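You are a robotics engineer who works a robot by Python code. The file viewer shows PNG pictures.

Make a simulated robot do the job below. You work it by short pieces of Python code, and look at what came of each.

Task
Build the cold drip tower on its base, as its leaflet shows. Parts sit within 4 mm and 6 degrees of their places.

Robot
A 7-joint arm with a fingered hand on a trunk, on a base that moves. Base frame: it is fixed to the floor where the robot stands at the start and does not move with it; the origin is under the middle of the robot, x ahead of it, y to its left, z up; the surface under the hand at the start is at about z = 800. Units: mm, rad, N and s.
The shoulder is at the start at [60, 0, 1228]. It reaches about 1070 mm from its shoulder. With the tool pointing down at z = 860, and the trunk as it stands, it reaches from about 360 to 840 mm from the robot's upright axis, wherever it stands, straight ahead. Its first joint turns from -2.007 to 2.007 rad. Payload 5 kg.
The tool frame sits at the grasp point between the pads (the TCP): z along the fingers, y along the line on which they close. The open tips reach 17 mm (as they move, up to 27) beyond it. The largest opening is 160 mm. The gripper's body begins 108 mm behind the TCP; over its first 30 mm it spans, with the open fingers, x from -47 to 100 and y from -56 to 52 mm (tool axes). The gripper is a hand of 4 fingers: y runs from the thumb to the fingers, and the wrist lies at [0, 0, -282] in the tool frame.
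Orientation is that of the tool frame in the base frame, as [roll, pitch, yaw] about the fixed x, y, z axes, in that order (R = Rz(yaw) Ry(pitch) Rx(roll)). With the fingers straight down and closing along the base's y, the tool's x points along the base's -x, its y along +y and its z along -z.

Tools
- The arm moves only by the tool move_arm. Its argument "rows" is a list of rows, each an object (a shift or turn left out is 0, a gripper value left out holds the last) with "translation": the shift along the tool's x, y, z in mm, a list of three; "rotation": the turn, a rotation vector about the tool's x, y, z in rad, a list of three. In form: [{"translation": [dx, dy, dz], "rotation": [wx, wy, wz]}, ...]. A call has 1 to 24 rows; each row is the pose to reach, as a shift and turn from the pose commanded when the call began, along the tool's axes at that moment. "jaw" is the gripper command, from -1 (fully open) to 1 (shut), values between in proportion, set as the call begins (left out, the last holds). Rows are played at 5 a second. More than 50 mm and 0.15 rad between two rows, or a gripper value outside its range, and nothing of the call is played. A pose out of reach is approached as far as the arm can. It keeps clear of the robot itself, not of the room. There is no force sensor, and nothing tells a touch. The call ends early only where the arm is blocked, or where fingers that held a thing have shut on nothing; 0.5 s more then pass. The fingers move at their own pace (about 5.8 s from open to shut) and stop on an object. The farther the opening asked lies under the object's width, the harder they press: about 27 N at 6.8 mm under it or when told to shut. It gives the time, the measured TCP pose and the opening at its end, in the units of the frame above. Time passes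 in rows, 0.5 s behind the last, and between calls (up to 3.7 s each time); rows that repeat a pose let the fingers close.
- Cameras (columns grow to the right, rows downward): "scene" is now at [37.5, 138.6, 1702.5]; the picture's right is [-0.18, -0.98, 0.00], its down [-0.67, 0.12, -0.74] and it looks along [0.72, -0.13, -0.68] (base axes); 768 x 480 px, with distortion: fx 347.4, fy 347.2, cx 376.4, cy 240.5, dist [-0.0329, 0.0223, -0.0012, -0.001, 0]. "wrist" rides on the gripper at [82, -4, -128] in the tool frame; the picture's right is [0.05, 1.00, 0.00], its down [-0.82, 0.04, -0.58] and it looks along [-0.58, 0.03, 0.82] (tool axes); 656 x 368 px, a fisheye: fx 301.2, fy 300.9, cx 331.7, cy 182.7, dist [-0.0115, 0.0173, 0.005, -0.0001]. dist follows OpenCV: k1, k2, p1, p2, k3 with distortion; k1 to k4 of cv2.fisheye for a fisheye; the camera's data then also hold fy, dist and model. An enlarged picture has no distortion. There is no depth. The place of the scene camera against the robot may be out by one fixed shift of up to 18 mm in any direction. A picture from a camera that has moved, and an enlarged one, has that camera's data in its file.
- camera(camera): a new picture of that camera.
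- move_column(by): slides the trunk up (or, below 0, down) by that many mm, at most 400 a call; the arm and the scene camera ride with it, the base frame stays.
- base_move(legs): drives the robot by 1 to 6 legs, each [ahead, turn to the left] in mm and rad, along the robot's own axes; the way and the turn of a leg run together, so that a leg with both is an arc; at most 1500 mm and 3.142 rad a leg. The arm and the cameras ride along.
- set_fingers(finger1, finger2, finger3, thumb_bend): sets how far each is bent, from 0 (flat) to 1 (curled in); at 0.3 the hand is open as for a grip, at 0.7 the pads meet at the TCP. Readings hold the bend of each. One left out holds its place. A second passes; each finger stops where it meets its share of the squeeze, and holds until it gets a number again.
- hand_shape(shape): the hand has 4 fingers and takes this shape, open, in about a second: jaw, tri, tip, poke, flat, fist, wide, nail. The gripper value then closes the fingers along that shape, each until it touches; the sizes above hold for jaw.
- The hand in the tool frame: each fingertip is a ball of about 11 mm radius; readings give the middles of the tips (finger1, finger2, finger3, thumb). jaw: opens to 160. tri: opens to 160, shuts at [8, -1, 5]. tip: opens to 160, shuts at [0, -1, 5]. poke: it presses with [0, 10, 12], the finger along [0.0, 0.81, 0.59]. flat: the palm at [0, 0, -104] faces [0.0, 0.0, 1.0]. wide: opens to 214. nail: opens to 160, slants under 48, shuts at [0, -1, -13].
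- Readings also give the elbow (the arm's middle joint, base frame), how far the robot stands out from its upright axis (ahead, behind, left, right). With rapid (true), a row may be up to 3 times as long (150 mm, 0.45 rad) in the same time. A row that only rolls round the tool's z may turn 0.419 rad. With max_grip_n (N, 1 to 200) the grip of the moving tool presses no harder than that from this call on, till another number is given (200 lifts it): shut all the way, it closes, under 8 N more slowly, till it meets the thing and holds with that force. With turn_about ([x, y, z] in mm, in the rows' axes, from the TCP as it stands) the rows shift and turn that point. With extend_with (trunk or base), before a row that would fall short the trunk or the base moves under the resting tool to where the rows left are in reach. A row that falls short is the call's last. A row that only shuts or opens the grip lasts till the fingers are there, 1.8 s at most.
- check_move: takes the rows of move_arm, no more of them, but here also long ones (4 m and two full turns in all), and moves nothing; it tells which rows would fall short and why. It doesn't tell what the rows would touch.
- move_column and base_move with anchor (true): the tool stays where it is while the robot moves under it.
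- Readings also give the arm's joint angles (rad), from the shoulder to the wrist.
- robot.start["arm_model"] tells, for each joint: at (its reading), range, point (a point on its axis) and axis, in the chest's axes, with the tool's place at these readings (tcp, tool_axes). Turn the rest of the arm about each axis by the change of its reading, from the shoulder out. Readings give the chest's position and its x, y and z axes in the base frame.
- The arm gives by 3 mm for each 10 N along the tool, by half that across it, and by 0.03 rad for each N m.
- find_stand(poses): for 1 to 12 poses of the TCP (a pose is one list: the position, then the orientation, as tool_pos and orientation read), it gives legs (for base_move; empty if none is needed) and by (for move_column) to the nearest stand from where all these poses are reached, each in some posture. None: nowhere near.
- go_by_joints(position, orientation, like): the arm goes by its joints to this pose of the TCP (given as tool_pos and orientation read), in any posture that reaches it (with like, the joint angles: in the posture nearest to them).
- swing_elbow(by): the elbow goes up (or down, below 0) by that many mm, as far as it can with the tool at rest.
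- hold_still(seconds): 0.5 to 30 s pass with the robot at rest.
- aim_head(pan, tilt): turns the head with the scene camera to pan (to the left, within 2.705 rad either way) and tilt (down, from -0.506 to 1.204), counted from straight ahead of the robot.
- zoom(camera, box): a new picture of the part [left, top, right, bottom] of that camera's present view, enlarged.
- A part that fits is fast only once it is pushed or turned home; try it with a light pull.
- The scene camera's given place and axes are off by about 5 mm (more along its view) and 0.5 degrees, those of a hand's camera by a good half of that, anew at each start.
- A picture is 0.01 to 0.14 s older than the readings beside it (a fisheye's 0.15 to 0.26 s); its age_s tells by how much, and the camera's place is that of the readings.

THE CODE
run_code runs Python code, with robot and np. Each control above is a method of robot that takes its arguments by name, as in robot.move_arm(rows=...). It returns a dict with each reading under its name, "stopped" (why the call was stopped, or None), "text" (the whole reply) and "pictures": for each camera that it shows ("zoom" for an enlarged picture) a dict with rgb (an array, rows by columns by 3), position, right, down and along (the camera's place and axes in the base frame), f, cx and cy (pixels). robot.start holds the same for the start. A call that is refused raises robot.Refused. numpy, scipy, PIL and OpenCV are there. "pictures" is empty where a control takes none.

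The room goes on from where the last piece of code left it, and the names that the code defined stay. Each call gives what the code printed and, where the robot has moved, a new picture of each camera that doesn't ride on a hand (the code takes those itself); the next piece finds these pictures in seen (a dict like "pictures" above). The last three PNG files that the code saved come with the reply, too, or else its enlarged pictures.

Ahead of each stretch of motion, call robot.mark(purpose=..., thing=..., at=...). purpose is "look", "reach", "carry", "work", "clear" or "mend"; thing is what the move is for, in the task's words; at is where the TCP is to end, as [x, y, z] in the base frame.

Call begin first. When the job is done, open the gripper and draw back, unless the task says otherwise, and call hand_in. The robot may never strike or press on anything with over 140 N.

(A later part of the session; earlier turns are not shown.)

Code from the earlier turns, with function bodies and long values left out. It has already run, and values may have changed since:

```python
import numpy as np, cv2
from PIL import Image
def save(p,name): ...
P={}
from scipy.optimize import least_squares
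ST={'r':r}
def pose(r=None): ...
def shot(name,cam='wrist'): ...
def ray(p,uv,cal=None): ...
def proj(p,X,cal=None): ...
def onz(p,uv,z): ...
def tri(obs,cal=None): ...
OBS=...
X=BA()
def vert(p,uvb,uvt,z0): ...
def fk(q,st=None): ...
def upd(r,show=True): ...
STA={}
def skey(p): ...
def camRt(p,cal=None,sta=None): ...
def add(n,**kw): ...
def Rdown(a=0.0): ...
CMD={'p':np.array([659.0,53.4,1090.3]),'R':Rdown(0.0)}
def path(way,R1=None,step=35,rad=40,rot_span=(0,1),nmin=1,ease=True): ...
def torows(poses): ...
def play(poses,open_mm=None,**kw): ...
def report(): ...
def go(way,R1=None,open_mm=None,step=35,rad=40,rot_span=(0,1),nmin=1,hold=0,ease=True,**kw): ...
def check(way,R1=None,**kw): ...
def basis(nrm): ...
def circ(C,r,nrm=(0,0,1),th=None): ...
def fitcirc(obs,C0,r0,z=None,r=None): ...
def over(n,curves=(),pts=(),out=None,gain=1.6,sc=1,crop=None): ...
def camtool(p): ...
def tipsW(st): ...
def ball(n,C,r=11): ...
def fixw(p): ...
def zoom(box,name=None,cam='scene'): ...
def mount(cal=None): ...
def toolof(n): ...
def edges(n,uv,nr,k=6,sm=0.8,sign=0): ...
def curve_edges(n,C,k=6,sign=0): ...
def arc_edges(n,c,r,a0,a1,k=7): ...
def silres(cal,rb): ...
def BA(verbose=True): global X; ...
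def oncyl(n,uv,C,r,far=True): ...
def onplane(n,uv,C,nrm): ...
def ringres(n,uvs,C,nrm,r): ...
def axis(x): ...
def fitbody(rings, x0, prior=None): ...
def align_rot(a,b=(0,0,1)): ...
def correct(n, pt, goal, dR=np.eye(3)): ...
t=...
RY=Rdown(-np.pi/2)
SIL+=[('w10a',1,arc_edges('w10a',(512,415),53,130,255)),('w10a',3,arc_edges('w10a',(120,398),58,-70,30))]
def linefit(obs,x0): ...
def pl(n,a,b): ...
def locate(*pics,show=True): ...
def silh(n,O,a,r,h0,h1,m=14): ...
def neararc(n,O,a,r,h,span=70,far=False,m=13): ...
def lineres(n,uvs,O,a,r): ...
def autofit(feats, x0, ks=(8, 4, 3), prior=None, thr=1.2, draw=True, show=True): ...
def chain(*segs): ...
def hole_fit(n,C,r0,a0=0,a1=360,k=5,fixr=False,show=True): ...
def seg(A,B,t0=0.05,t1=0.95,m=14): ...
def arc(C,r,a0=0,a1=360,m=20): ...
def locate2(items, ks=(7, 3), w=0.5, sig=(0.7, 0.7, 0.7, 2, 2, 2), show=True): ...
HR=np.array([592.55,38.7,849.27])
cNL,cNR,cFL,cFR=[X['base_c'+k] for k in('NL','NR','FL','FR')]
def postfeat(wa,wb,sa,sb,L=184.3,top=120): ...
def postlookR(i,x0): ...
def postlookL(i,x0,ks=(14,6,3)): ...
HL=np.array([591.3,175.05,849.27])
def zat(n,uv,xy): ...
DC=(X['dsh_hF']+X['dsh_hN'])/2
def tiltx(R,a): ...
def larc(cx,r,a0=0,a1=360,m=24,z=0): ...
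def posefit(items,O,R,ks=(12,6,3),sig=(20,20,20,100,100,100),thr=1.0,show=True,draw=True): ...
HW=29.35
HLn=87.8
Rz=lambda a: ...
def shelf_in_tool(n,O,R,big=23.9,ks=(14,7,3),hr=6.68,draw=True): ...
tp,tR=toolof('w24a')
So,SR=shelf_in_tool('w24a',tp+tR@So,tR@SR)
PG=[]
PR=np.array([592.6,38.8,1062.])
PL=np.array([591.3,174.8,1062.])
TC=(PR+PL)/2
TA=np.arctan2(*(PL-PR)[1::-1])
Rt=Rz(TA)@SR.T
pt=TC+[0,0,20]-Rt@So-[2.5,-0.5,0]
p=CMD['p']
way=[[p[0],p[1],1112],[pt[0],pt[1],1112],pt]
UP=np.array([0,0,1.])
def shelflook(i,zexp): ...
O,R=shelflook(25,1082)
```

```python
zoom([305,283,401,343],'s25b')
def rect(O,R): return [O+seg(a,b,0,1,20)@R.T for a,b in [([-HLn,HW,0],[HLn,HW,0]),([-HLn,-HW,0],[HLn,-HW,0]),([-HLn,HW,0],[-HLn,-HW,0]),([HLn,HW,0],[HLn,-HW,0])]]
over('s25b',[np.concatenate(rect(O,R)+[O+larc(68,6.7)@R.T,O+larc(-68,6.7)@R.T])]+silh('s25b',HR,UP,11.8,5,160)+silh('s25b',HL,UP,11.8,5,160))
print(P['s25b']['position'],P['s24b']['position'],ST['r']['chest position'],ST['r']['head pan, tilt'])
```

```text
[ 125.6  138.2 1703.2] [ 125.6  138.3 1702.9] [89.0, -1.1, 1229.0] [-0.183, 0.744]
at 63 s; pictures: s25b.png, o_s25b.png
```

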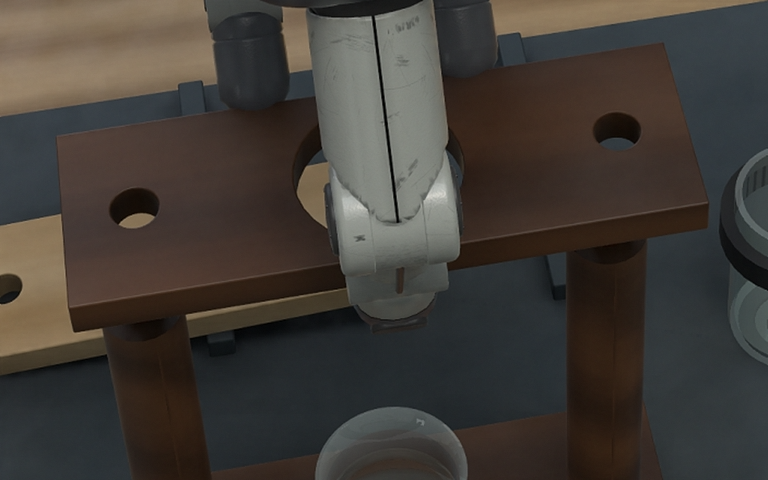

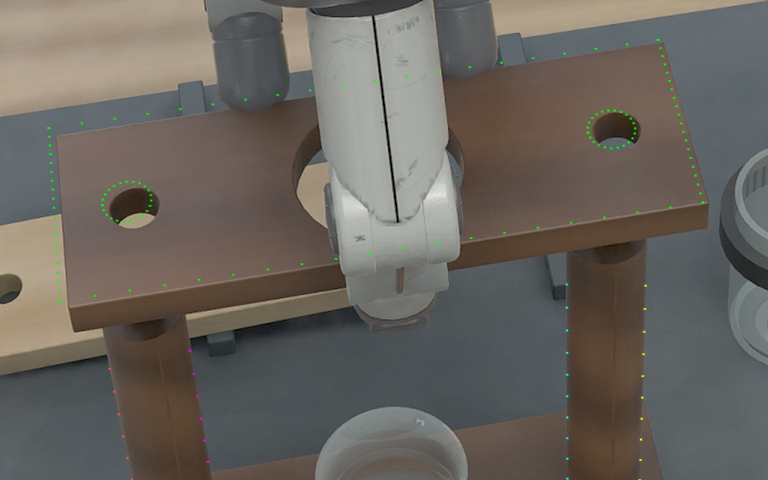

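```python
def corner(n,C,A,B,k=6,t0=.03,t1=.3):
    L=[]
    for E in (A,B):
        e,s=curve_edges(n,seg(C,E,t0,t1,20),k);e=e[s>0.8]
        vx,vy,x0,y0=cv2.fitLine(e.astype(np.float32),cv2.DIST_HUBER,0.3,.01,.01).ravel();L.append((np.array([x0,y0]),np.array([vx,vy])))
    t=np.linalg.solve(np.c_[L[0][1],-L[1][1]],L[1][0]-L[0][0]);return L[0][0]+t[0]*L[0][1]
def holeobs(n,k,r): 
    c=hole_fit(n,X[k],r,show=False);return proj(n,[c[0],c[1],X[k][2]])
NB={'NL':('NR','FL'),'NR':('NL','FR'),'FL':('NL','FR'),'FR':('NR','FL')}
def addcorners(n,which,**kw):
    for w_ in which:
        uv=corner(n,X['base_c'+w_],X['base_c'+NB[w_][0]],X['base_c'+NB[w_][1]],**kw);print(n,w_,uv,(uv-proj(n,X['base_c'+w_])).round(1));add(n,**{'base_c'+w_:uv})
addcorners('w18a',['NL','FL'],k=3);addcorners('w21a',['NL','FL','NR','FR'],k=3,t1=.2);addcorners('w13a',['NR','FR'],k=3);addcorners('w15a',['NR','FR'],k=3);addcorners('w17a',['NL','FL'],k=3)
add('w18a',lsh_hR=holeobs('w18a','lsh_hR',6.6));add('w17a',lsh_hR=holeobs('w17a','lsh_hR',6.6))
add('w15a',dsh_hN=holeobs('w15a','dsh_hN',6.6))
add('w25a',lsh_hR=holeobs('w25a','lsh_hR',6.6),lsh_cNR=(506.5,245),lsh_cFR=(594,250.5),shL=(284,91.5),shR=(287.3,563.7),shNR=(204.5,600.5),shFR=(369.5,603.5))
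add('s25b',shL=(134.5,207.5),shR=(617,131),shNR=(708,202.5),shFR=(664,43))
add('s25a',lsh_hL=holeobs('s25a','lsh_hL',6.6),needle_disc=(633.5,331.5),pSR=(102,144.5))
addcorners('s25a',['NL','NR'],k=3)
OBS['lsh_cFR']=[o for o in OBS['lsh_cFR'] if o[0]!='w4e']
SIL+=[('w22a',0,arc_edges('w22a',(536,292),51,120,245,4)),('w22a',1,arc_edges('w22a',(504,400),44,120,245,4)),('w22a',2,arc_edges('w22a',(480,486),38,135,250,4)),('w22a',3,arc_edges('w22a',(131,381),46,-70,30,4))]
BA(['base','sh','lsh_h','dsh_h','p'])
```

```text
w18a NL [165.67  98.92] [-0.4 -0.5]
w18a FL [471.67 114.52] [0.3 0. ]
w21a NL [144.74 117.  ] [-0.3 -0.5]
w21a FL [475.43 133.41] [ 0.4 -0. ]
w21a NR [180.64 524.85] [-2.6  0.5]
w21a FR [415.76 530.67] [0.1 0.2]
w13a NR [185.73 226.01] [0.3 0.7]
w13a FR [453.94 238.55] [-0.  -0.2]
w15a NR [166.8 254.2] [0.  0.1]
w15a FR [456.68 266.04] [ 0.  -0.2]
w17a NL [170.28  94.44] [-0.1 -0.5]
w17a FL [468.78 110.23] [-0. -0.]
s25a NL [254.17 462.33] [-0.2  0. ]
s25a NR [547.46 406.95] [ 0.4 -0.1]
cal [ 0.28  6.35 -9.55  5.61  0.76  0.86  1.69  2.77  5.91 -1.88  6.81 -0.3 ] 
sd [1.33 1.3  1.42 1.42 1.48 1.23 0.2  0.22 0.35 1.15 1.17 1.21] 186.8263942624996
scene [  37.5  138.6 1702.5] [ 0.05 -0.15 -0.09 -0.01  0.17 -0.14]
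scene [  37.9  138.1 1702.7] [ 0.08  0.11 -0.17  0.05  0.17  0.2 ]
scene [ 123.2  138.5 1702.7] [0.17 0.16 0.02 0.23 0.07 0.7 ]
scene [ 125.4  138.9 1699.1] [ 0.09  0.04  0.07 -0.08 -0.11  0.28]
scene [ 125.5  138.7 1703.2] [ 0.01 -0.01  0.04  0.09 -0.1  -0.29]
scene [ 125.6  138.2 1703.2] [-0.23  0.08  0.07  0.14  0.21  0.31]
scene [ 125.6  138.5 1706.5] [-0.05 -0.52 -0.29  0.37 -0.52 -3.17]
scene [ 125.6  138.8 1702.5] [ 0.14 -0.06  0.09  0.03  0.2   0.19]
scene [ 125.7  138.5 1703.2] [ 0.   -0.02 -0.22 -0.24 -0.08  0.23]
scene [ 125.9  138.4 1703.3] [-0.14  0.32  0.23 -0.28  0.03  0.95]
wrist [ 491.5   47.1 1217.8] [ 0.37 -0.39  1.42  0.18 -0.42  0.02]
wrist [ 511.   102.5 1071.2] [ 0.68 -0.85 -0.02  2.6   1.77  1.07]
wrist [ 576.5   48.  1218.6] [-0.67  3.05  7.53  3.33  0.26 -0.2 ]
wrist [ 584.5  256.5 1173.2] [ 0.08  1.04 -1.92 -1.5   2.16 -0.83]
wrist [ 584.7  121.5 1149.8] [ 0.15 -0.02  0.33 -0.25  0.52  0.  ]
wrist [ 585.8  258.6 1170.4] [ 0.07  0.22  0.76 -1.11  0.11 -0.25]
wrist [ 587.2  258.9 1143.8] [ 0.38 -0.45  1.36  1.05  1.81 -0.33]
wrist [ 588.9  118.2 1181.3] [ 0.14 -0.06  0.12  0.04  0.21  0.69]
wrist [ 597.4  188.  1215.8] [-0.2   0.29  0.35  1.14 -0.59 -1.26]
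wrist [ 681.6  -48.3 1127.8] [ 1.65 -0.85 -1.22  0.36  0.04  0.68]
wrist [ 698.8  -50.1 1038.8] [-0.01  0.   -0.46 -2.76 -1.91  0.43]
wrist [ 707.8 -137.8  973.2] [ 1.21 -0.1  -1.5  -0.32  0.38  0.64]
wrist [ 733.9  332.8 1123.6] [ 0.62  0.11  0.4  -0.92  3.13  1.08]
wrist [ 793.7  358.4 1188.5] [-0.14 -0.35 -0.34 -0.41 -1.38  0.45]
base_hL [590.3  176.38 849.59] [0.33 0.37 0.55] [0.4 0.4 0.1 0.3 0.6 0.3 0.7 0.6]
base_hR [591.24  39.97 849.61] [0.32 0.36 0.54] [0.2 0.4 0.2 0.  0.6 0.2 0.2 0.1 0.3]
base_cFL [650.06 203.58 849.54] [0.32 0.35 0.54] [1.4 0.8 2.2 1.4 0.8 0.4 0.1 1.3 0.6 0.8 1.6 0.4 0.7 0.4]
base_cFR [651.47  13.47 849.53] [0.32 0.36 0.54] [1.7 1.1 0.9 0.4 0.4 2.5 0.2 1.5 0.5 0.4 0.5]
base_cNL [530.02 202.73 849.69] [0.36 0.41 0.55] [0.6 1.  0.2 1.3 0.3 0.4 2.1 0.6 0.3 1.7 0.5]
base_cNR [531.59  12.77 849.58] [0.37 0.4  0.54] [0.2 1.  0.6 0.7 0.2 0.5 1.2 1.8 0.5 0.5 0.1]
dsh_hN [ 557.67 -143.66  833.49] [0.48 0.55 0.62] [0.8 0.5 0.6 0.4 1.1 0.2]
dsh_hF [ 693.64 -142.41  833.53] [0.42 0.52 0.62] [1.1 0.3 0.2 0.9 1.3 0.5 0.2 0.5 0.9 0.3 0.5]
lsh_hL [750.91 236.72 835.36] [0.4  0.39 0.61] [0.8 0.6 0.  0.5 0.4 0.9 0.3 0.2 0.4 0.3 0.1 0.1 0.7 0.3 0.5 0.5]
lsh_hR [746.53 101.03 850.4 ] [0.34 0.33 0.58] [0.6 0.3 0.8 0.1 0.3 0.7 0.5 0.3 0.4 0.2 0.3 0.2 0.3 0.2 0.2 1.7 0.8]
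pLR [ 794.43  279.3  1035.27] [0.41 0.42 0.56] [0.2 0.4 0.2 0.1]
pLL [ 794.3   339.69 1035.32] [0.46 0.43 0.7 ] [0.  0.5 0.3]
pSR [709.1  279.01 963.34] [0.4  0.4  0.56] [0.7 0.6 0.2 0.7]
shL [ 591.11  173.41 1081.25] [0.46 0.39 0.85] [0.2 0.3]
shR [ 592.15   37.33 1081.56] [0.48 0.5  0.73] [0.2 0.2]
shNR [ 562.88   17.61 1082.  ] [0.48 0.52 0.72] [0.5 0.4]
shFR [ 621.59   17.36 1081.28] [0.53 0.52 0.75] [0.6 0.5]
at 63 s; pictures: none, as the robot has not moved
```

```python
def remap():
    global cNL,cNR,cFL,cFR,HL,HR
    cNL,cNR,cFL,cFR=[X['base_c'+k] for k in('NL','NR','FL','FR')];HL=X['base_hL'].copy();HR=X['base_hR'].copy()
remap()
locate2([('s24b',seg(cNL,cFL,.05,.7)),('s24b',seg(cNL,cNR,.3,.95)),('s24b',seg(cNR,cFR,.05,.8))],ks=(6,4,3))
for H in (HR,HL):
    x=autofit([('s24b','side',11.8,5,175),('s24b','near',11.8,0,70),('s24b','far',5.85,211.8,70),('s24b','side',5.85,200,210)],np.r_[H,0,0],prior=lambda x:[(x[2]-849.6)*5],draw=False,show=False)
    print(x[:3],x[3:]*1000,x[:3]+axis(x[3:])*212.7)
    hole_fit('s24b',H+[0,0,212.8],5.0,k=4)
    x=autofit([('s25b','side',11.8,90,170),('s25a','side',11.8,5,90),('s25a','near',11.8,0,70),('s25b','near',11.8,184.3,50)],np.r_[H,0,0],prior=lambda x:[(x[2]-849.6)*5],draw=False,show=False)
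    print(' now',x[:3],x[3:]*1000,x[:3]+axis(x[3:])*212.7)
print(fitcirc([('w25b',[(227,170),(429,175),(330,287),(258,250),(400,250)])],[590,175,1061.5],5.9,z=1061.5))
print(fitcirc([('w25b',[(184,220),(460,232),(318,65),(328,386)])],[590,175,1081.3],7,z=1081.3))
print(fitcirc([('w25b',[(218,205),(340,348),(447,230),(250,295)])],[590,175,1069.5],7,z=1069.5))
save(P['s24b'],'t.png')
```

```text
loc s24b [ 0.02  0.08  0.31  0.02  0.18 -0.1 ] [(12, -0.5), (11, 0.0), (14, 0.5)]
[591.74  39.8  849.6 ] [ 7.37 -1.4 ] [ 593.31   39.5  1062.29]
s24b circle [592.54  39.8    5.86] off [ 1.3  -0.17] n 26 mad 0.05
 now [591.97  39.99 849.6 ] [ 7.14 -1.54] [ 593.48   39.66 1062.29]
[590.63 176.1  849.6 ] [8.61 1.73] [ 592.46  176.46 1062.29]
s24b circle [591.53 177.03   5.51] off [1.22 0.65] n 22 mad 0.27
 now [590.78 176.37 849.6 ] [7.32 0.29] [ 592.34  176.43 1062.29]
(array([ 590.18,  174.86, 1061.5 ,    5.99]), np.float64(0.10875339466521439))
(array([ 591.01,  173.13, 1081.3 ,    7.19]), np.float64(0.02190371208951447))
(array([ 591.  ,  173.05, 1069.5 ,    6.49]), np.float64(0.1309697523283635))
at 63 s; pictures: t.png
```

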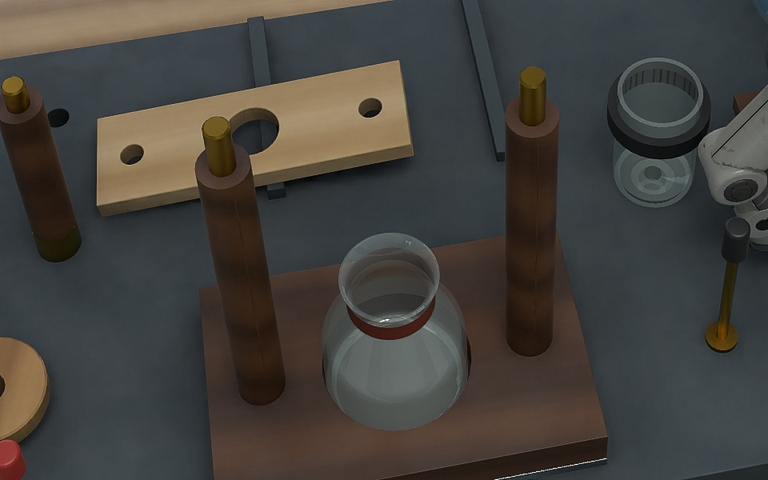

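```python
r=go([CMD['p']+[-0.75,2.1,-3]],nmin=2,hold=1)
def through(n,zs,zp,C0):
    top=hole_fit(n,np.r_[C0,zs],7.15,k=8);bot=hole_fit(n,np.r_[top[:2],zs-11.8],6.5,170,330,k=6)
    return top,bot
zoom([190,0,470,280],'w26a','wrist');zoom([290,270,418,390],'s26a');zoom([270,0,350,60],'w26b','wrist');zoom([305,283,401,343],'s26b')
```

```text
t 63.5 cmd [ 599.98  110.29 1084.54] meas-cmd [ 2.52 -0.09  0.66] rot mrad [-0.3 -3.6 -2.4] grip 54.4 
 tips [[30.0, 26.7, 5.8], [0.1, 28.3, 5.7], [-30.5, 28.1, 5.9], [1.4, -49.3, 3.3]] bend [0.62, 0.62, 0.61, 0.51] 
 q [0.81, 1.346, 1.773, 2.011, -1.97, 2.033, 0.562] elbow [434.7, -244.7, 1325.3]
at 64 s; pictures: scene, s26a.png, w26b.png, s26b.png
```

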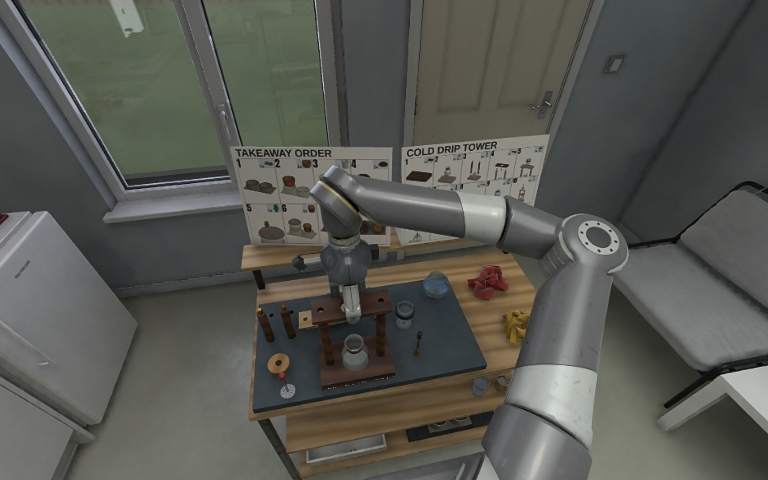

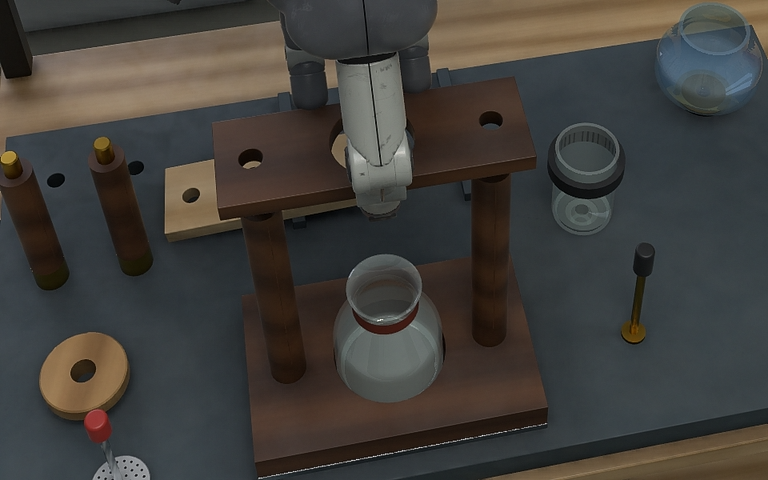

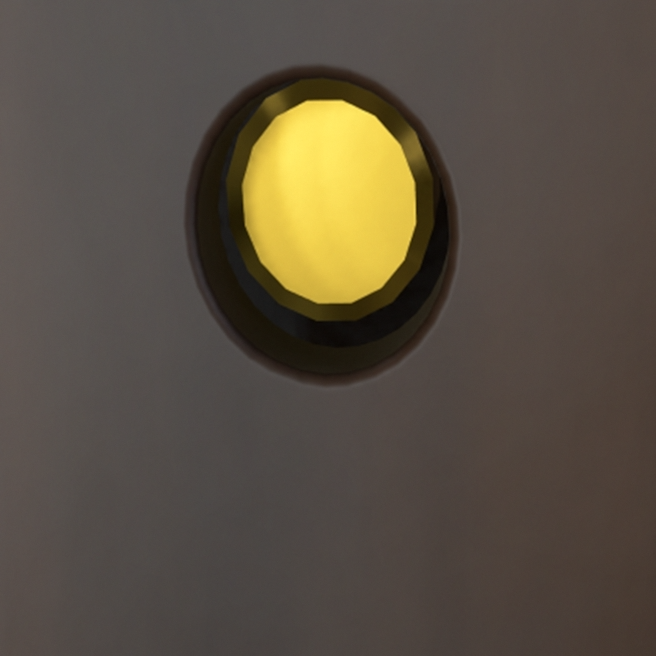

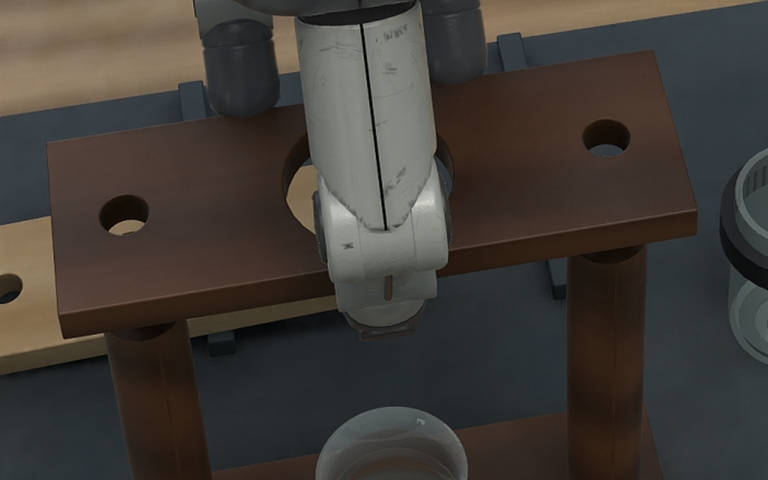

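```python
STA[P['w26b']['_k']]=STA[P['w25b']['_k']].copy()
zc=camRt(P['w26b'])[1][2]-camRt(P['w25b'])[1][2]
pg=fitcirc([('w26b',[(226,197),(434,205),(333,321),(262,290),(400,290)])],[590,175,1061.5],5.99,r=5.99)[0]
hb=fitcirc([('w26b',[(218,205),(340,348),(447,230),(250,295)])],[590,175,1069.5],7,z=1069.5+zc)[0]
pg2=fitcirc([('w26b',[(226,197),(434,205),(333,321),(262,290),(400,290)])],[590,175,1061.5],5.99,z=hb[2]-4.5)[0]
print(pg,pg2,hb)
locate2([('s26a',seg(cNL,cFL,.05,.7)),('s26a',seg(cNL,cNR,.3,.95)),('s26a',seg(cNR,cFR,.05,.8))],ks=(6,4,3))
for nm in ('shL','shR'):
    hole_fit('s25b',X[nm],6.8);hole_fit('s26b',X[nm]+[-.75,2.6,-3],6.8)
a=P['s26b']['rgb'];c=np.hstack([a[185:245,90:160],a[108:168,572:642]])
Image.fromarray(cv2.resize(np.clip(255*(c/255.)**.6,0,255).astype(np.uint8),None,fx=6,fy=6,interpolation=cv2.INTER_CUBIC)).save('t.png')
```

```text
[ 590.67  176.67 1064.22    5.99] [ 590.56  176.54 1062.18    6.07] [ 591.06  176.15 1066.68    6.49]
loc s26a [ 0.02  0.06  0.19 -0.03  0.2  -0.06] [(14, -0.4), (14, 0.0), (14, 0.4)]
s25b circle [591.12 173.44   6.78] off [0.01 0.04] n 30 mad 0.06
s26b circle [591.46 176.53   6.72] off [1.1  0.52] n 30 mad 0.10
s25b circle [592.33  37.42   6.7 ] off [0.18 0.1 ] n 30 mad 0.08
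s26b circle [592.61  40.37   6.71] off [1.21 0.44] n 30 mad 0.06
at 64 s; pictures: t.png
```

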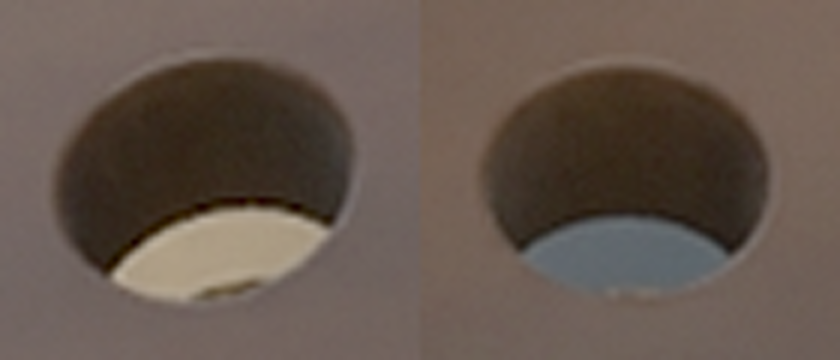

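```python
p=CMD['p']+[-0.45,0,0]
robot.mark(purpose='work',thing='dark shelf',at=list(p-[0,0,34]))
r=play([(p-[0,0,d],CMD['R']) for d in (1.5,3.5,5.5,8,11)])
zoom([190,0,470,280],'w27a','wrist');zoom([270,0,350,60],'w27b','wrist');zoom([305,283,401,343],'s27b')
```

```text
t 64.8 cmd [ 599.53  110.29 1073.54] meas-cmd [1.77 0.71 0.36] rot mrad [-0.3 -3.6 -2.4] grip 54.4 
 tips [[30.0, 26.7, 5.8], [0.1, 28.3, 5.7], [-30.5, 28.1, 5.9], [1.4, -49.3, 3.3]] bend [0.62, 0.62, 0.61, 0.51] 
 q [0.812, 1.358, 1.758, 2.023, -1.979, 2.016, 0.576] elbow [436.3, -245.1, 1317.6]
at 65 s; pictures: scene, w27a.png, w27b.png, s27b.png
```

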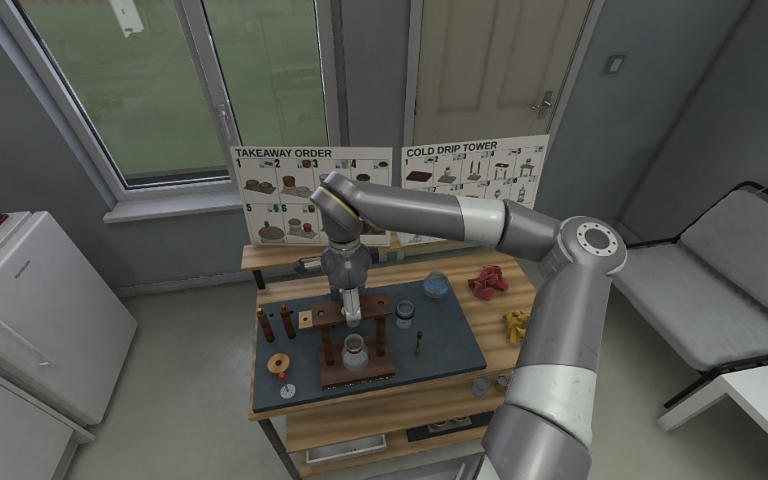

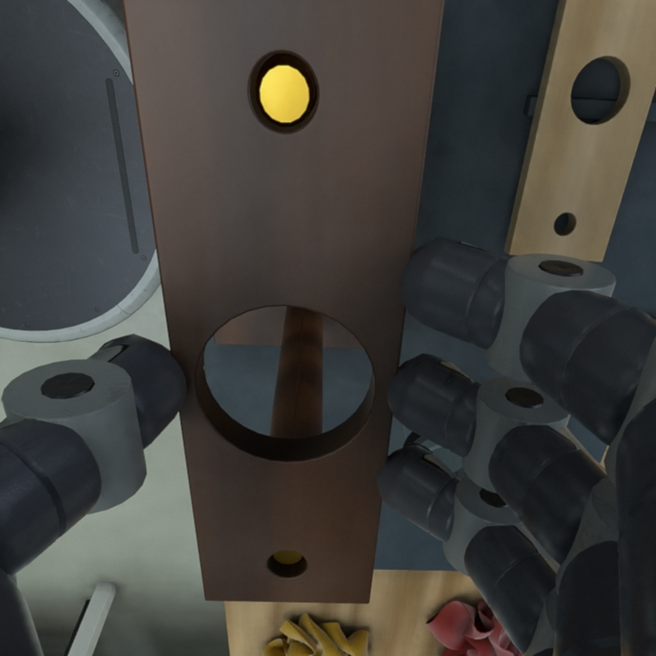

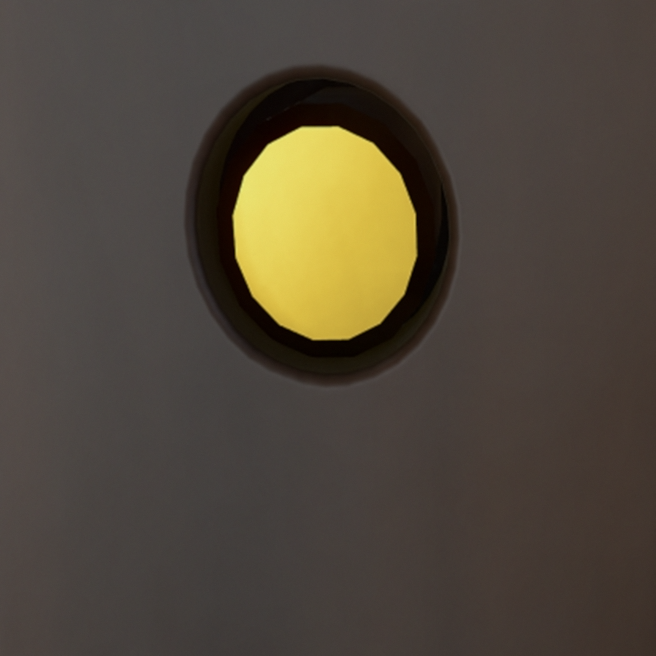

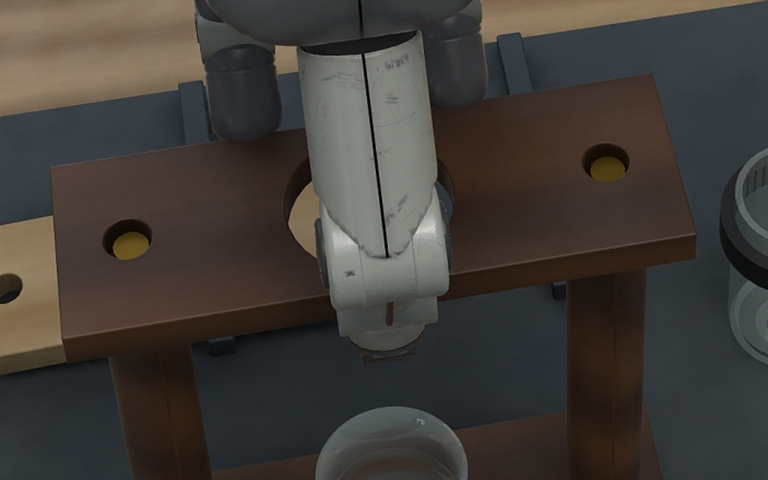

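```python
p=CMD['p'].copy()
r=play([(p-[0,0,d],CMD['R']) for d in (4,9,14,18,21,22.5)])
zoom([190,0,470,280],'w28a','wrist');zoom([305,283,401,343],'s28b');zoom([385,295,435,335],'s28c')
print('rim',fitcirc([('s2c',[(281,278),(377,284),(326,243),(331,319)]),('w2b',[(312,325),(452,340),(378,264),(388,401)]),('w1b',[(226,275),(352,283),(286,229),(294,332)]),('w3a',[(270,192),(156,60),(382,70)])],[689,-50,903],23))
```

```text
t 66.3 cmd [ 599.53  110.29 1051.04] meas-cmd [1.07 0.81 2.96] rot mrad [ 0.7 -3.6 -2.4] grip 54.4 
 tips [[30.0, 26.7, 5.8], [0.1, 28.3, 5.7], [-30.5, 28.1, 5.9], [1.4, -49.3, 3.3]] bend [0.62, 0.62, 0.61, 0.51] 
 q [0.808, 1.396, 1.731, 2.039, -2.014, 2.002, 0.593] elbow [434.7, -246.4, 1300.3]
rim (array([691.16, -50.98, 900.43,  23.14]), np.float64(1.7072401812683502))
at 66 s; pictures: scene, w28a.png, s28b.png, s28c.png
```

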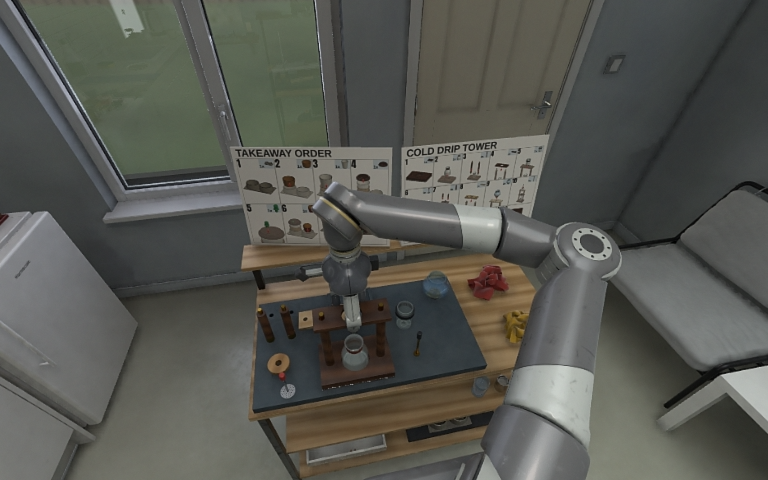

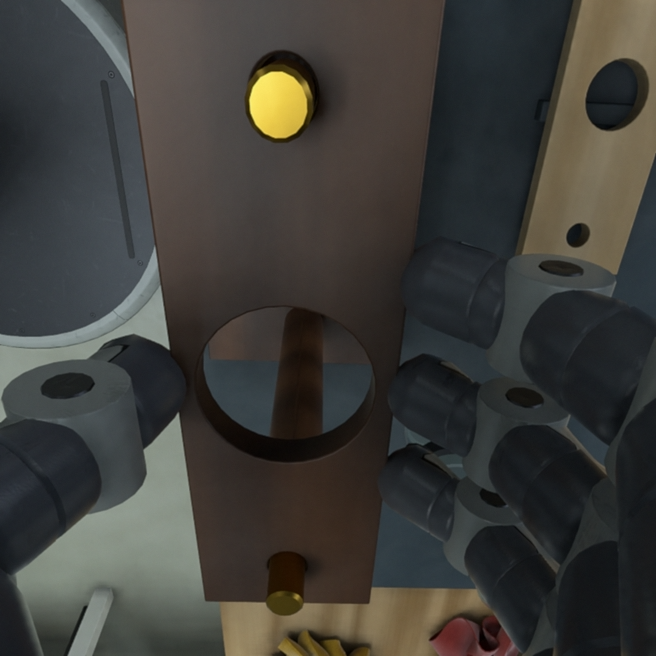

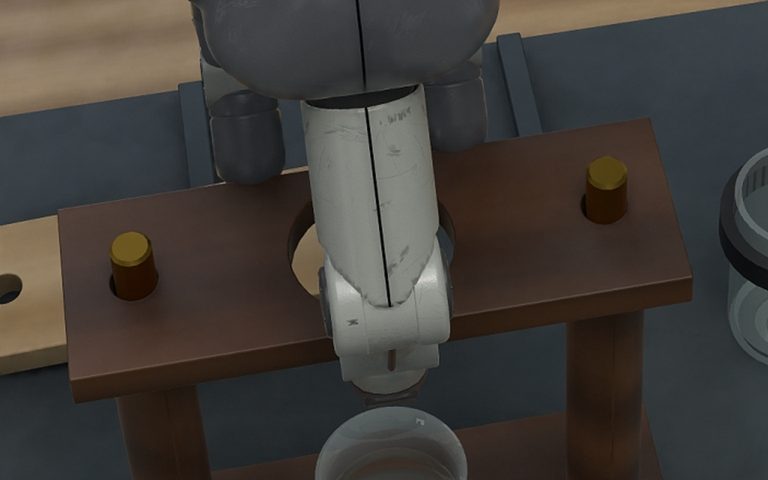

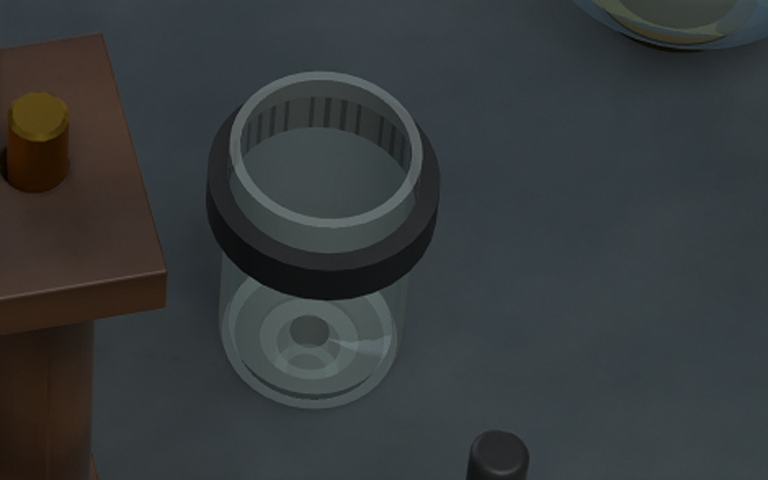

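```python
c=fitcirc([('s2c',[(281,278),(377,284),(326,243),(331,319)]),('w2b',[(312,325),(452,340),(378,264),(388,401)]),('w1b',[(226,275),(352,283),(286,229),(294,332)])],[689,-50,903],23);print(c, X['cyl_top'])
print(hole_fit('w3a',np.array([689,-50,815.]),5,k=10))
CY=np.array([689.0,-50.0])
locate2([('s28b',silh('s28b',HR,UP,11.85,100,130)[0])],ks=(3,))
STA[P['s28c']['_k']]=STA[P['s26a']['_k']].copy()
t=zat('s28c',(326,149.5),CY);print('top',t,ringres('s28c',[(229,148),(423,152),(322,71),(330,228)],t,UP,0),ringres('s28c',[(240,148),(412,152),(322,80),(330,219)],t,UP,0))
for nm,uv,rr_ in [('collar top in',(330,253),22.6),('collar top out',(330,270),27.5),('collar bot',(328,300),27.5),('bottom',(314,409),22.6)]: print(nm,oncyl('s28c',uv,t,rr_,far=False))
print(lineres('s28c',[(206,190),(440,188),(219,300),(405,300)],t,UP,0))
print(zat('s28c',(309.5,331),CY))
```

```text
(array([689.22, -49.84, 903.72,  22.93]), np.float64(1.477137536233304)) [688.86 -50.19 902.78]
w3a circle [691.76 -51.55   4.77] off [ 2.76 -1.55] n 26 mad 0.05
[691.76 -51.55   4.77]
loc s28b [ 0.04  0.   -0.   -0.01  0.23 -0.01] [(14, 0.0)]
Traceback (most recent call last):
  File "code68", line 6, in <module>
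    STA[P['s28c']['_k']]=STA[P['s26a']['_k']].copy()
        ~~~~~~~~~^^^^^^
KeyError: '_k'
at 66 s; pictures: none, as the robot has not moved
```

```python
t=zat('s28c',(326,149.5),CY);print('top',t,ringres('s28c',[(229,148),(423,152),(322,71),(330,228)],t,UP,0),ringres('s28c',[(240,148),(412,152),(322,80),(330,219)],t,UP,0))
for nm,uv,rr_ in [('collar top in',(330,253),22.9),('collar top out',(330,270),28),('collar bot',(328,300),28),('bottom',(314,409),22.9)]: print(nm,oncyl('s28c',uv,t,rr_,far=False))
print(lineres('s28c',[(206,190),(440,188),(219,300),(405,300)],t,UP,0))
print(zat('s28c',(309.5,331),CY))
print(tri([('w3a',(280,54.5)),('w4d',(22,393.5)),('s28c',(309.5,331))]), tri([('w3a',(280,54.5)),('s28c',(309.5,331))]))
```

```text
top [688.71 -50.87 903.05] [np.float64(23.128976890529795), np.float64(23.097954945170816), np.float64(23.3782784642817), np.float64(22.583669815330676)] [np.float64(20.504046390551075), np.float64(20.476308295240425), np.float64(20.6543954295948), np.float64(20.031642583073324)]
collar top in [666.19 -46.7  893.62]
collar top out [661.25 -45.43 894.05]
collar bot [661.21 -45.63 882.01]
bottom [666.25 -46.42 828.79]
[np.float64(27.942056776304614), np.float64(27.867460680485834), np.float64(23.073650887472724), np.float64(22.713981261704106)]
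[688.71 -50.89 828.48]
(array([692.09, -51.53, 823.41]), array([0.46, 0.43, 0.46])) (array([691.66, -51.51, 824.11]), array([0.34, 0.34]))
at 66 s; pictures: none, as the robot has not moved
```

```python
p=CMD['p'].copy()
robot.mark(purpose='clear',thing='dark shelf',at=list(p+[0,0,45]))
r=upd(robot.hand_shape(shape='tip'),False);report()
zoom([190,0,470,280],'w29a','wrist');zoom([305,283,401,343],'s29b')
tgt=np.array([690+1.2-2.0,-51,895.5])
way=[[p[0],p[1],1098],[tgt[0],tgt[1],1098],tgt]
ps=path(way,RY,step=33,rad=35,rot_span=(.1,.5))
print(len(ps),min(((q+np.array([[30,124,-14],[-30,124,-14]])@R.T)[:,0].max()+12) for q,R in ps))
robot.mark(purpose='reach',thing='brewing cylinder',at=list(tgt))
r=play(ps+[ps[-1]],open_mm=74)
zoom([190,0,470,280],'w30a','wrist');zoom([305,283,465,383],'s30a')
```

```text
t 67.2 cmd [ 599.53  110.29 1051.04] meas-cmd [1.47 0.71 0.66] rot mrad [-0.3 -3.6 -2.4] grip 159.9 
 tips [[30.7, 113.8, -6.4], [0.0, 88.1, 7.3], [-29.9, 114.4, -6.8], [0.3, -90.3, 4.5]] bend [0.1, 0.31, 0.11, 0.32] 
 q [0.81, 1.398, 1.728, 2.042, -2.019, 1.998, 0.597] elbow [439.0, -249.4, 1301.6]
17 735.5766914766245
t 71.5 cmd [689.2 -51.  895.5] meas-cmd [1.9 1.2 0. ] rot mrad [2.  4.6 2.2] grip 73.5 
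 tips [[29.8, 124.6, -14.4], [0.4, 46.4, 6.4], [-30.5, 122.1, -12.1], [-0.1, -49.4, 4.4]] bend [0.01, 0.52, 0.03, 0.51] 
 q [0.998, 1.581, 1.459, 1.796, -2.149, 1.765, 0.251] elbow [387.7, -304.3, 1221.0]
at 72 s; pictures: scene, s29b.png, w30a.png, s30a.png
```

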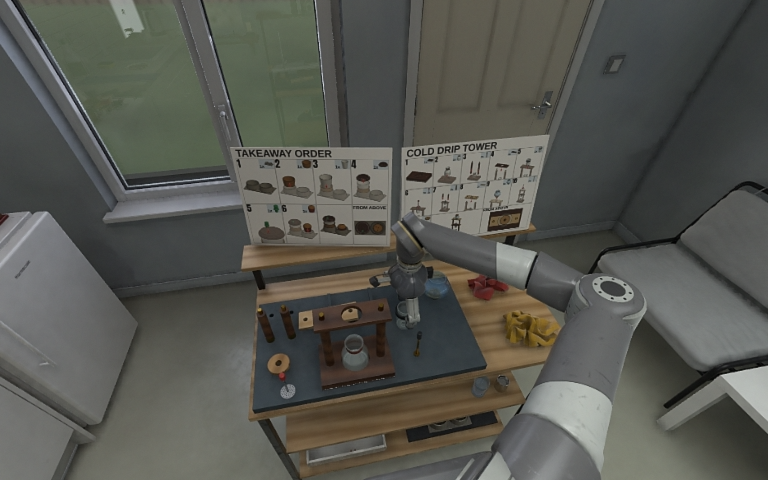

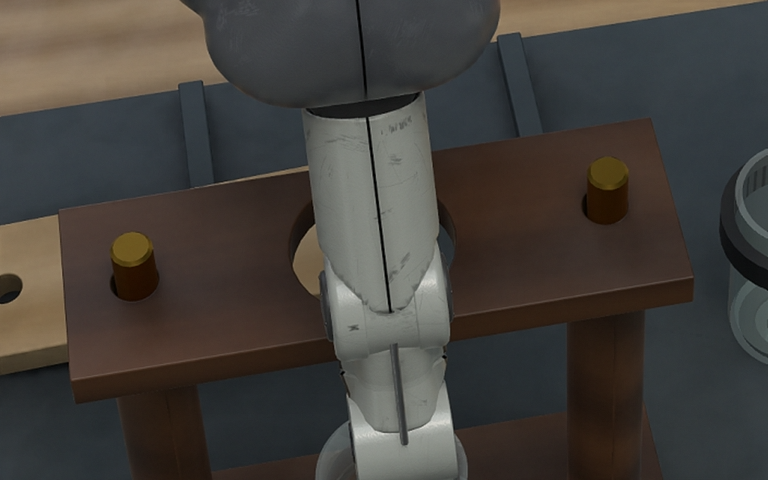

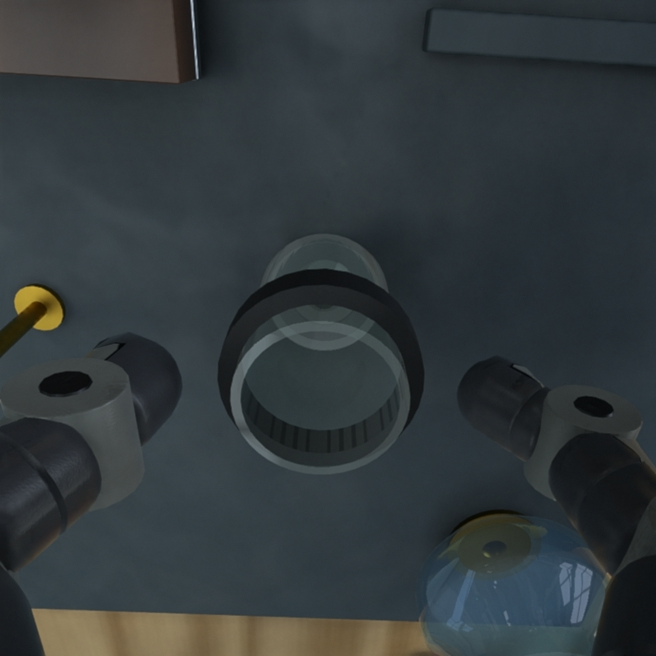

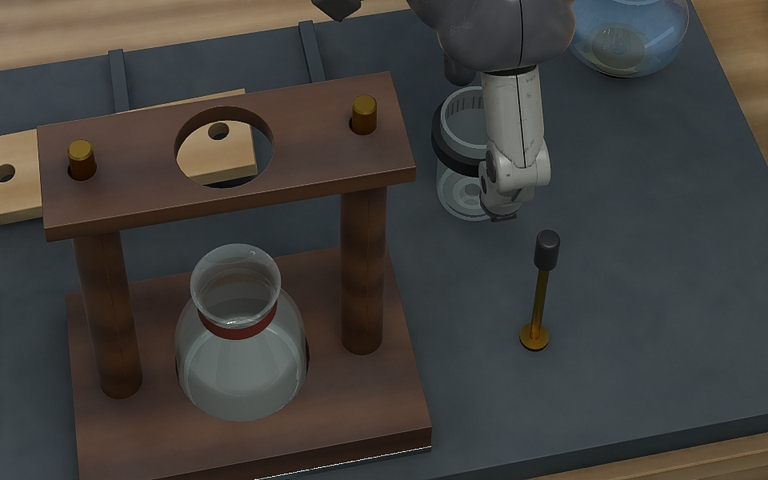

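```python
add('w30a',base_cFR=(180,83),needle_disc=(39,307),rail_N=(428.5,30.5))
locate('w30a')
zoom([240,50,420,230],'w30b','wrist')
def cylfeat(n): return [(n,'near',23.0,21,175),(n,'near',20.5,21,175),(n,'near',28,0,60),(n,'near',28,12,100),(n,'near',23,-54,60)]
x=autofit(cylfeat('w30b'),[690,-51,882,0,0],prior=lambda x:x[3:5]*300,ks=(10,5,3))
tp,tR=toolof('w30b');d=tR.T@(x[:3]+axis(x[3:])*8-tp);print(tp,d)
```

```text
locate ('w30a',) [ 1.96  0.52 -1.37 -0.63  2.32 -1.17] [ 0.  -0.2 -0.   1.7  0.4 -0.5]
  ('w30b', 'near', 23.0, 21, 175) 7 med -0.02 mad 0.25
  ('w30b', 'near', 20.5, 21, 175) 18 med -0.01 mad 0.18
  ('w30b', 'near', 28, 0, 60) 3 med 0.07 mad 0.22
  ('w30b', 'near', 28, 12, 100) 5 med 0.03 mad 0.14
  ('w30b', 'near', 23, -54, 60) 6 med -0.18 mad 0.25
fit [690.76 -49.96 883.04] slope mrad [-0.2  0.2]
[693.62 -51.21 897.26] [ 1.26 -2.83  6.23]
at 72 s; pictures: w30b.png, o_w30b.png
```

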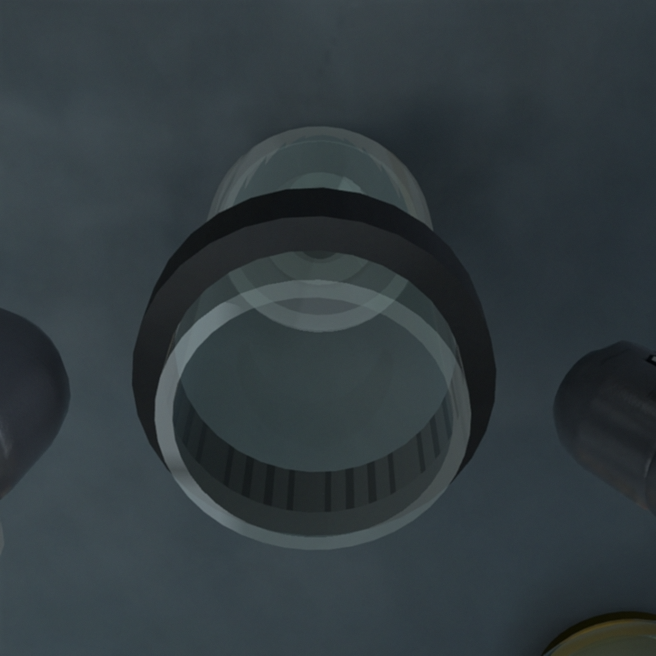

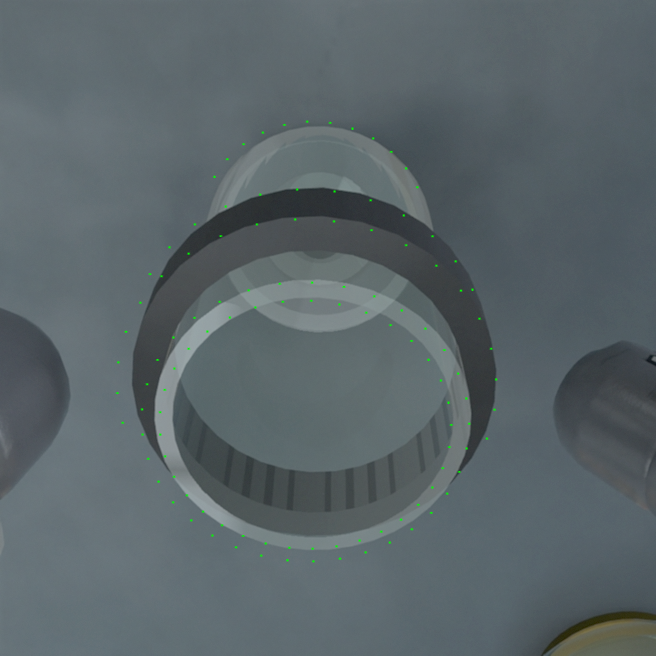

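```python
Rg=[('w30b',[(155,413),(471,413),(315,280),(311,549)],0,0),('w30b',[(173,413),(453,413),(315,297),(311,535)],0,1),('w30b',[(133,375),(496,378),(316,216)],1,2),('w30b',[(317,187),(230,212),(400,211)],2,2),('w30b',[(321,126),(250,155),(392,155)],3,0),
('s28c',[(229,148),(423,152),(322,71),(330,228)],0,0),('s28c',[(240,148),(412,152),(322,80),(330,219)],0,1),('s28c',[(330,270)],1,2),('s28c',[(328,300)],2,2),('s28c',[(314,409)],3,0)]
def f(v): return np.concatenate([ringres(n,u,np.array([v[0],v[1],v[2+i]]),UP,v[6+j]) for n,u,i,j in Rg])
s=least_squares(f,[690,-51,903,894,882,828,23,20.5,28],loss='soft_l1',f_scale=.3);print(s.x,s.fun.round(1));v=s.x
CYD=dict(ro=v[6],ri=v[7],rc=v[8],ht=v[2]-v[4],hc=v[3]-v[4],hb=v[5]-v[4]);print(CYD)
def cylfeat(n): D=CYD;return [(n,'near',D['ro'],D['ht'],175),(n,'near',D['ri'],D['ht'],175),(n,'near',D['rc'],0,60),(n,'near',D['rc'],D['hc'],60),(n,'near',D['ro'],D['hb'],60)]
x=autofit(cylfeat('w30b'),[v[0],v[1],v[4],0,0],ks=(5,4,3))
tp,tR=toolof('w30b');d=tR.T@(x[:3]+axis(x[3:])*8-tp);print(tp,d)
```

```text
[692.01 -51.92 898.77 888.94 877.02 824.24  23.01  20.48  27.94] [ 0.2 -0.   0.  -0.2  0.1 -0.1  0.1 -0.5  0.  -0.   0.3  0.4 -0.3 -0.1 -0.2 -1.1 -0.5  0.2  0.2  0.3 -0.1  0.1  0.1  0.1 -0.1 -0.1  0.   0.3]
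{'ro': np.float64(23.00897316921397), 'ri': np.float64(20.48321048435066), 'rc': np.float64(27.93988896272565), 'ht': np.float64(21.751364813086525), 'hc': np.float64(11.922963421923555), 'hb': np.float64(-52.780667670412186)}
  ('w30b', 'near', np.float64(23.00897316921397), np.float64(21.751364813086525), 175) 35 med -0.00 mad 0.05
  ('w30b', 'near', np.float64(20.48321048435066), np.float64(21.751364813086525), 175) 35 med -0.05 mad 0.05
  ('w30b', 'near', np.float64(27.93988896272565), 0, 60) 12 med 0.12 mad 0.00
  ('w30b', 'near', np.float64(27.93988896272565), np.float64(11.922963421923555), 60) 10 med 0.08 mad 0.00
  ('w30b', 'near', np.float64(23.00897316921397), np.float64(-52.780667670412186), 60) 12 med -0.06 mad 0.03
fit [691.88 -51.84 877.07] slope mrad [-3.6  4.1]
[693.62 -51.21 897.26] [-0.6  -1.74 12.2 ]
at 72 s; pictures: o_w30b.png
```

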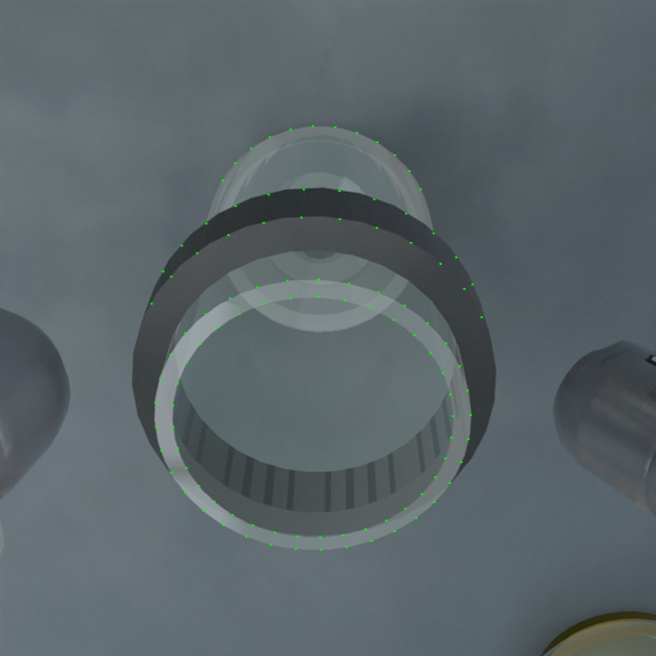

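```python
p=CMD['p']+tR@np.array([d[0],d[1]+1.45,6.5])
robot.mark(purpose='reach',thing='brewing cylinder',at=list(p))
r=go([p],nmin=1)
r=play([(p,CMD['R'])],open_mm=0,max_grip_n=14)
zoom([240,50,420,230],'w31b','wrist');STA[P['w31b']['_k']]=STA[P['w30b']['_k']].copy()
tp,tR=toolof('w31b')
x=autofit(cylfeat('w31b'),np.r_[tp+tR@[0,-1.45,13.7],0,0],ks=(8,4,3),show=False);print(x)
Co=tR.T@(x[:3]-tp);Ca=tR.T@axis(x[3:]);print(Co,Ca)
add('w29a',lsh_hR=holeobs('w29a','lsh_hR',6.6))
locate2([('w29a',arc(X['lsh_hR'],6.6)),('w29a',seg(X['lsh_cNR'],X['lsh_cFR'])),('w29a',seg(X['lsh_cNR'],X['lsh_cNL'],.05,.6))],ks=(8,4,3))
locate2([('s30a',seg(cNL,cFL,.05,.95)),('s30a',seg(cNL,cNR,.1,.95)),('s30a',seg(cNR,cFR,.05,.8))],ks=(6,4,3))
tp2,tR2=toolof('w29a')
O1,R1=posefit([('w29a',larc(0,23.9,m=40)),('w29a',seg([-HLn,HW-.4,0],[HLn,HW-.4,0])),('w29a',seg([-HLn,-HW+.4,0],[HLn,-HW+.4,0]))],tp2+tR2@So,tR2@SR,ks=(8,4,3),draw=False)
hole_fit('s30a',O1,23.9)
```

```text
t 72.2 cmd [688.89 -51.6  889.  ] meas-cmd [2.11 0.6  0.8 ] rot mrad [3.  2.6 3.2] grip 73.5 
 tips [[29.8, 124.6, -14.4], [0.4, 46.4, 6.4], [-30.5, 122.1, -12.1], [-0.1, -49.4, 4.4]] bend [0.01, 0.52, 0.03, 0.51] 
 q [0.997, 1.588, 1.45, 1.791, -2.154, 1.754, 0.253] elbow [391.6, -301.8, 1217.0]
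t 73.9 cmd [688.89 -51.6  889.  ] meas-cmd [1.41 0.8  0.4 ] rot mrad [3.  2.6 3.2] grip 50.9 
 tips [[29.9, 112.4, -6.3], [0.4, 34.9, 5.6], [-30.4, 109.2, -3.6], [0.1, -39.5, 4.0]] bend [0.12, 0.58, 0.14, 0.57] 
 q [0.997, 1.588, 1.449, 1.792, -2.154, 1.754, 0.255] elbow [391.8, -307.0, 1219.8]
[692.26 -51.73 877.8    0.01   0.02]
[-0.04 -1.52 12.88] [ 0.02  0.01 -1.  ]
loc w29a [-0.25 -0.08  0.12  0.14 -0.91 -0.32] [(20, 0.0), (14, -0.0), (14, -0.1)]
loc s30a [-0.    0.08  0.3   0.03  0.19  0.13] [(13, -0.5), (11, 0.1), (14, 0.5)]
pose [ 590.67  109.15 1049.46] rot mrad [   0.9  -11.  1573.8] [(39, -0.5, 0.7), (14, -0.5, 0.5), (14, 0.8, 0.8)]
s30a circle [590.38 108.77  23.78] off [-0.29 -0.38] n 29 mad 0.08
at 74 s; pictures: scene, w31b.png, o_w31b.png
```

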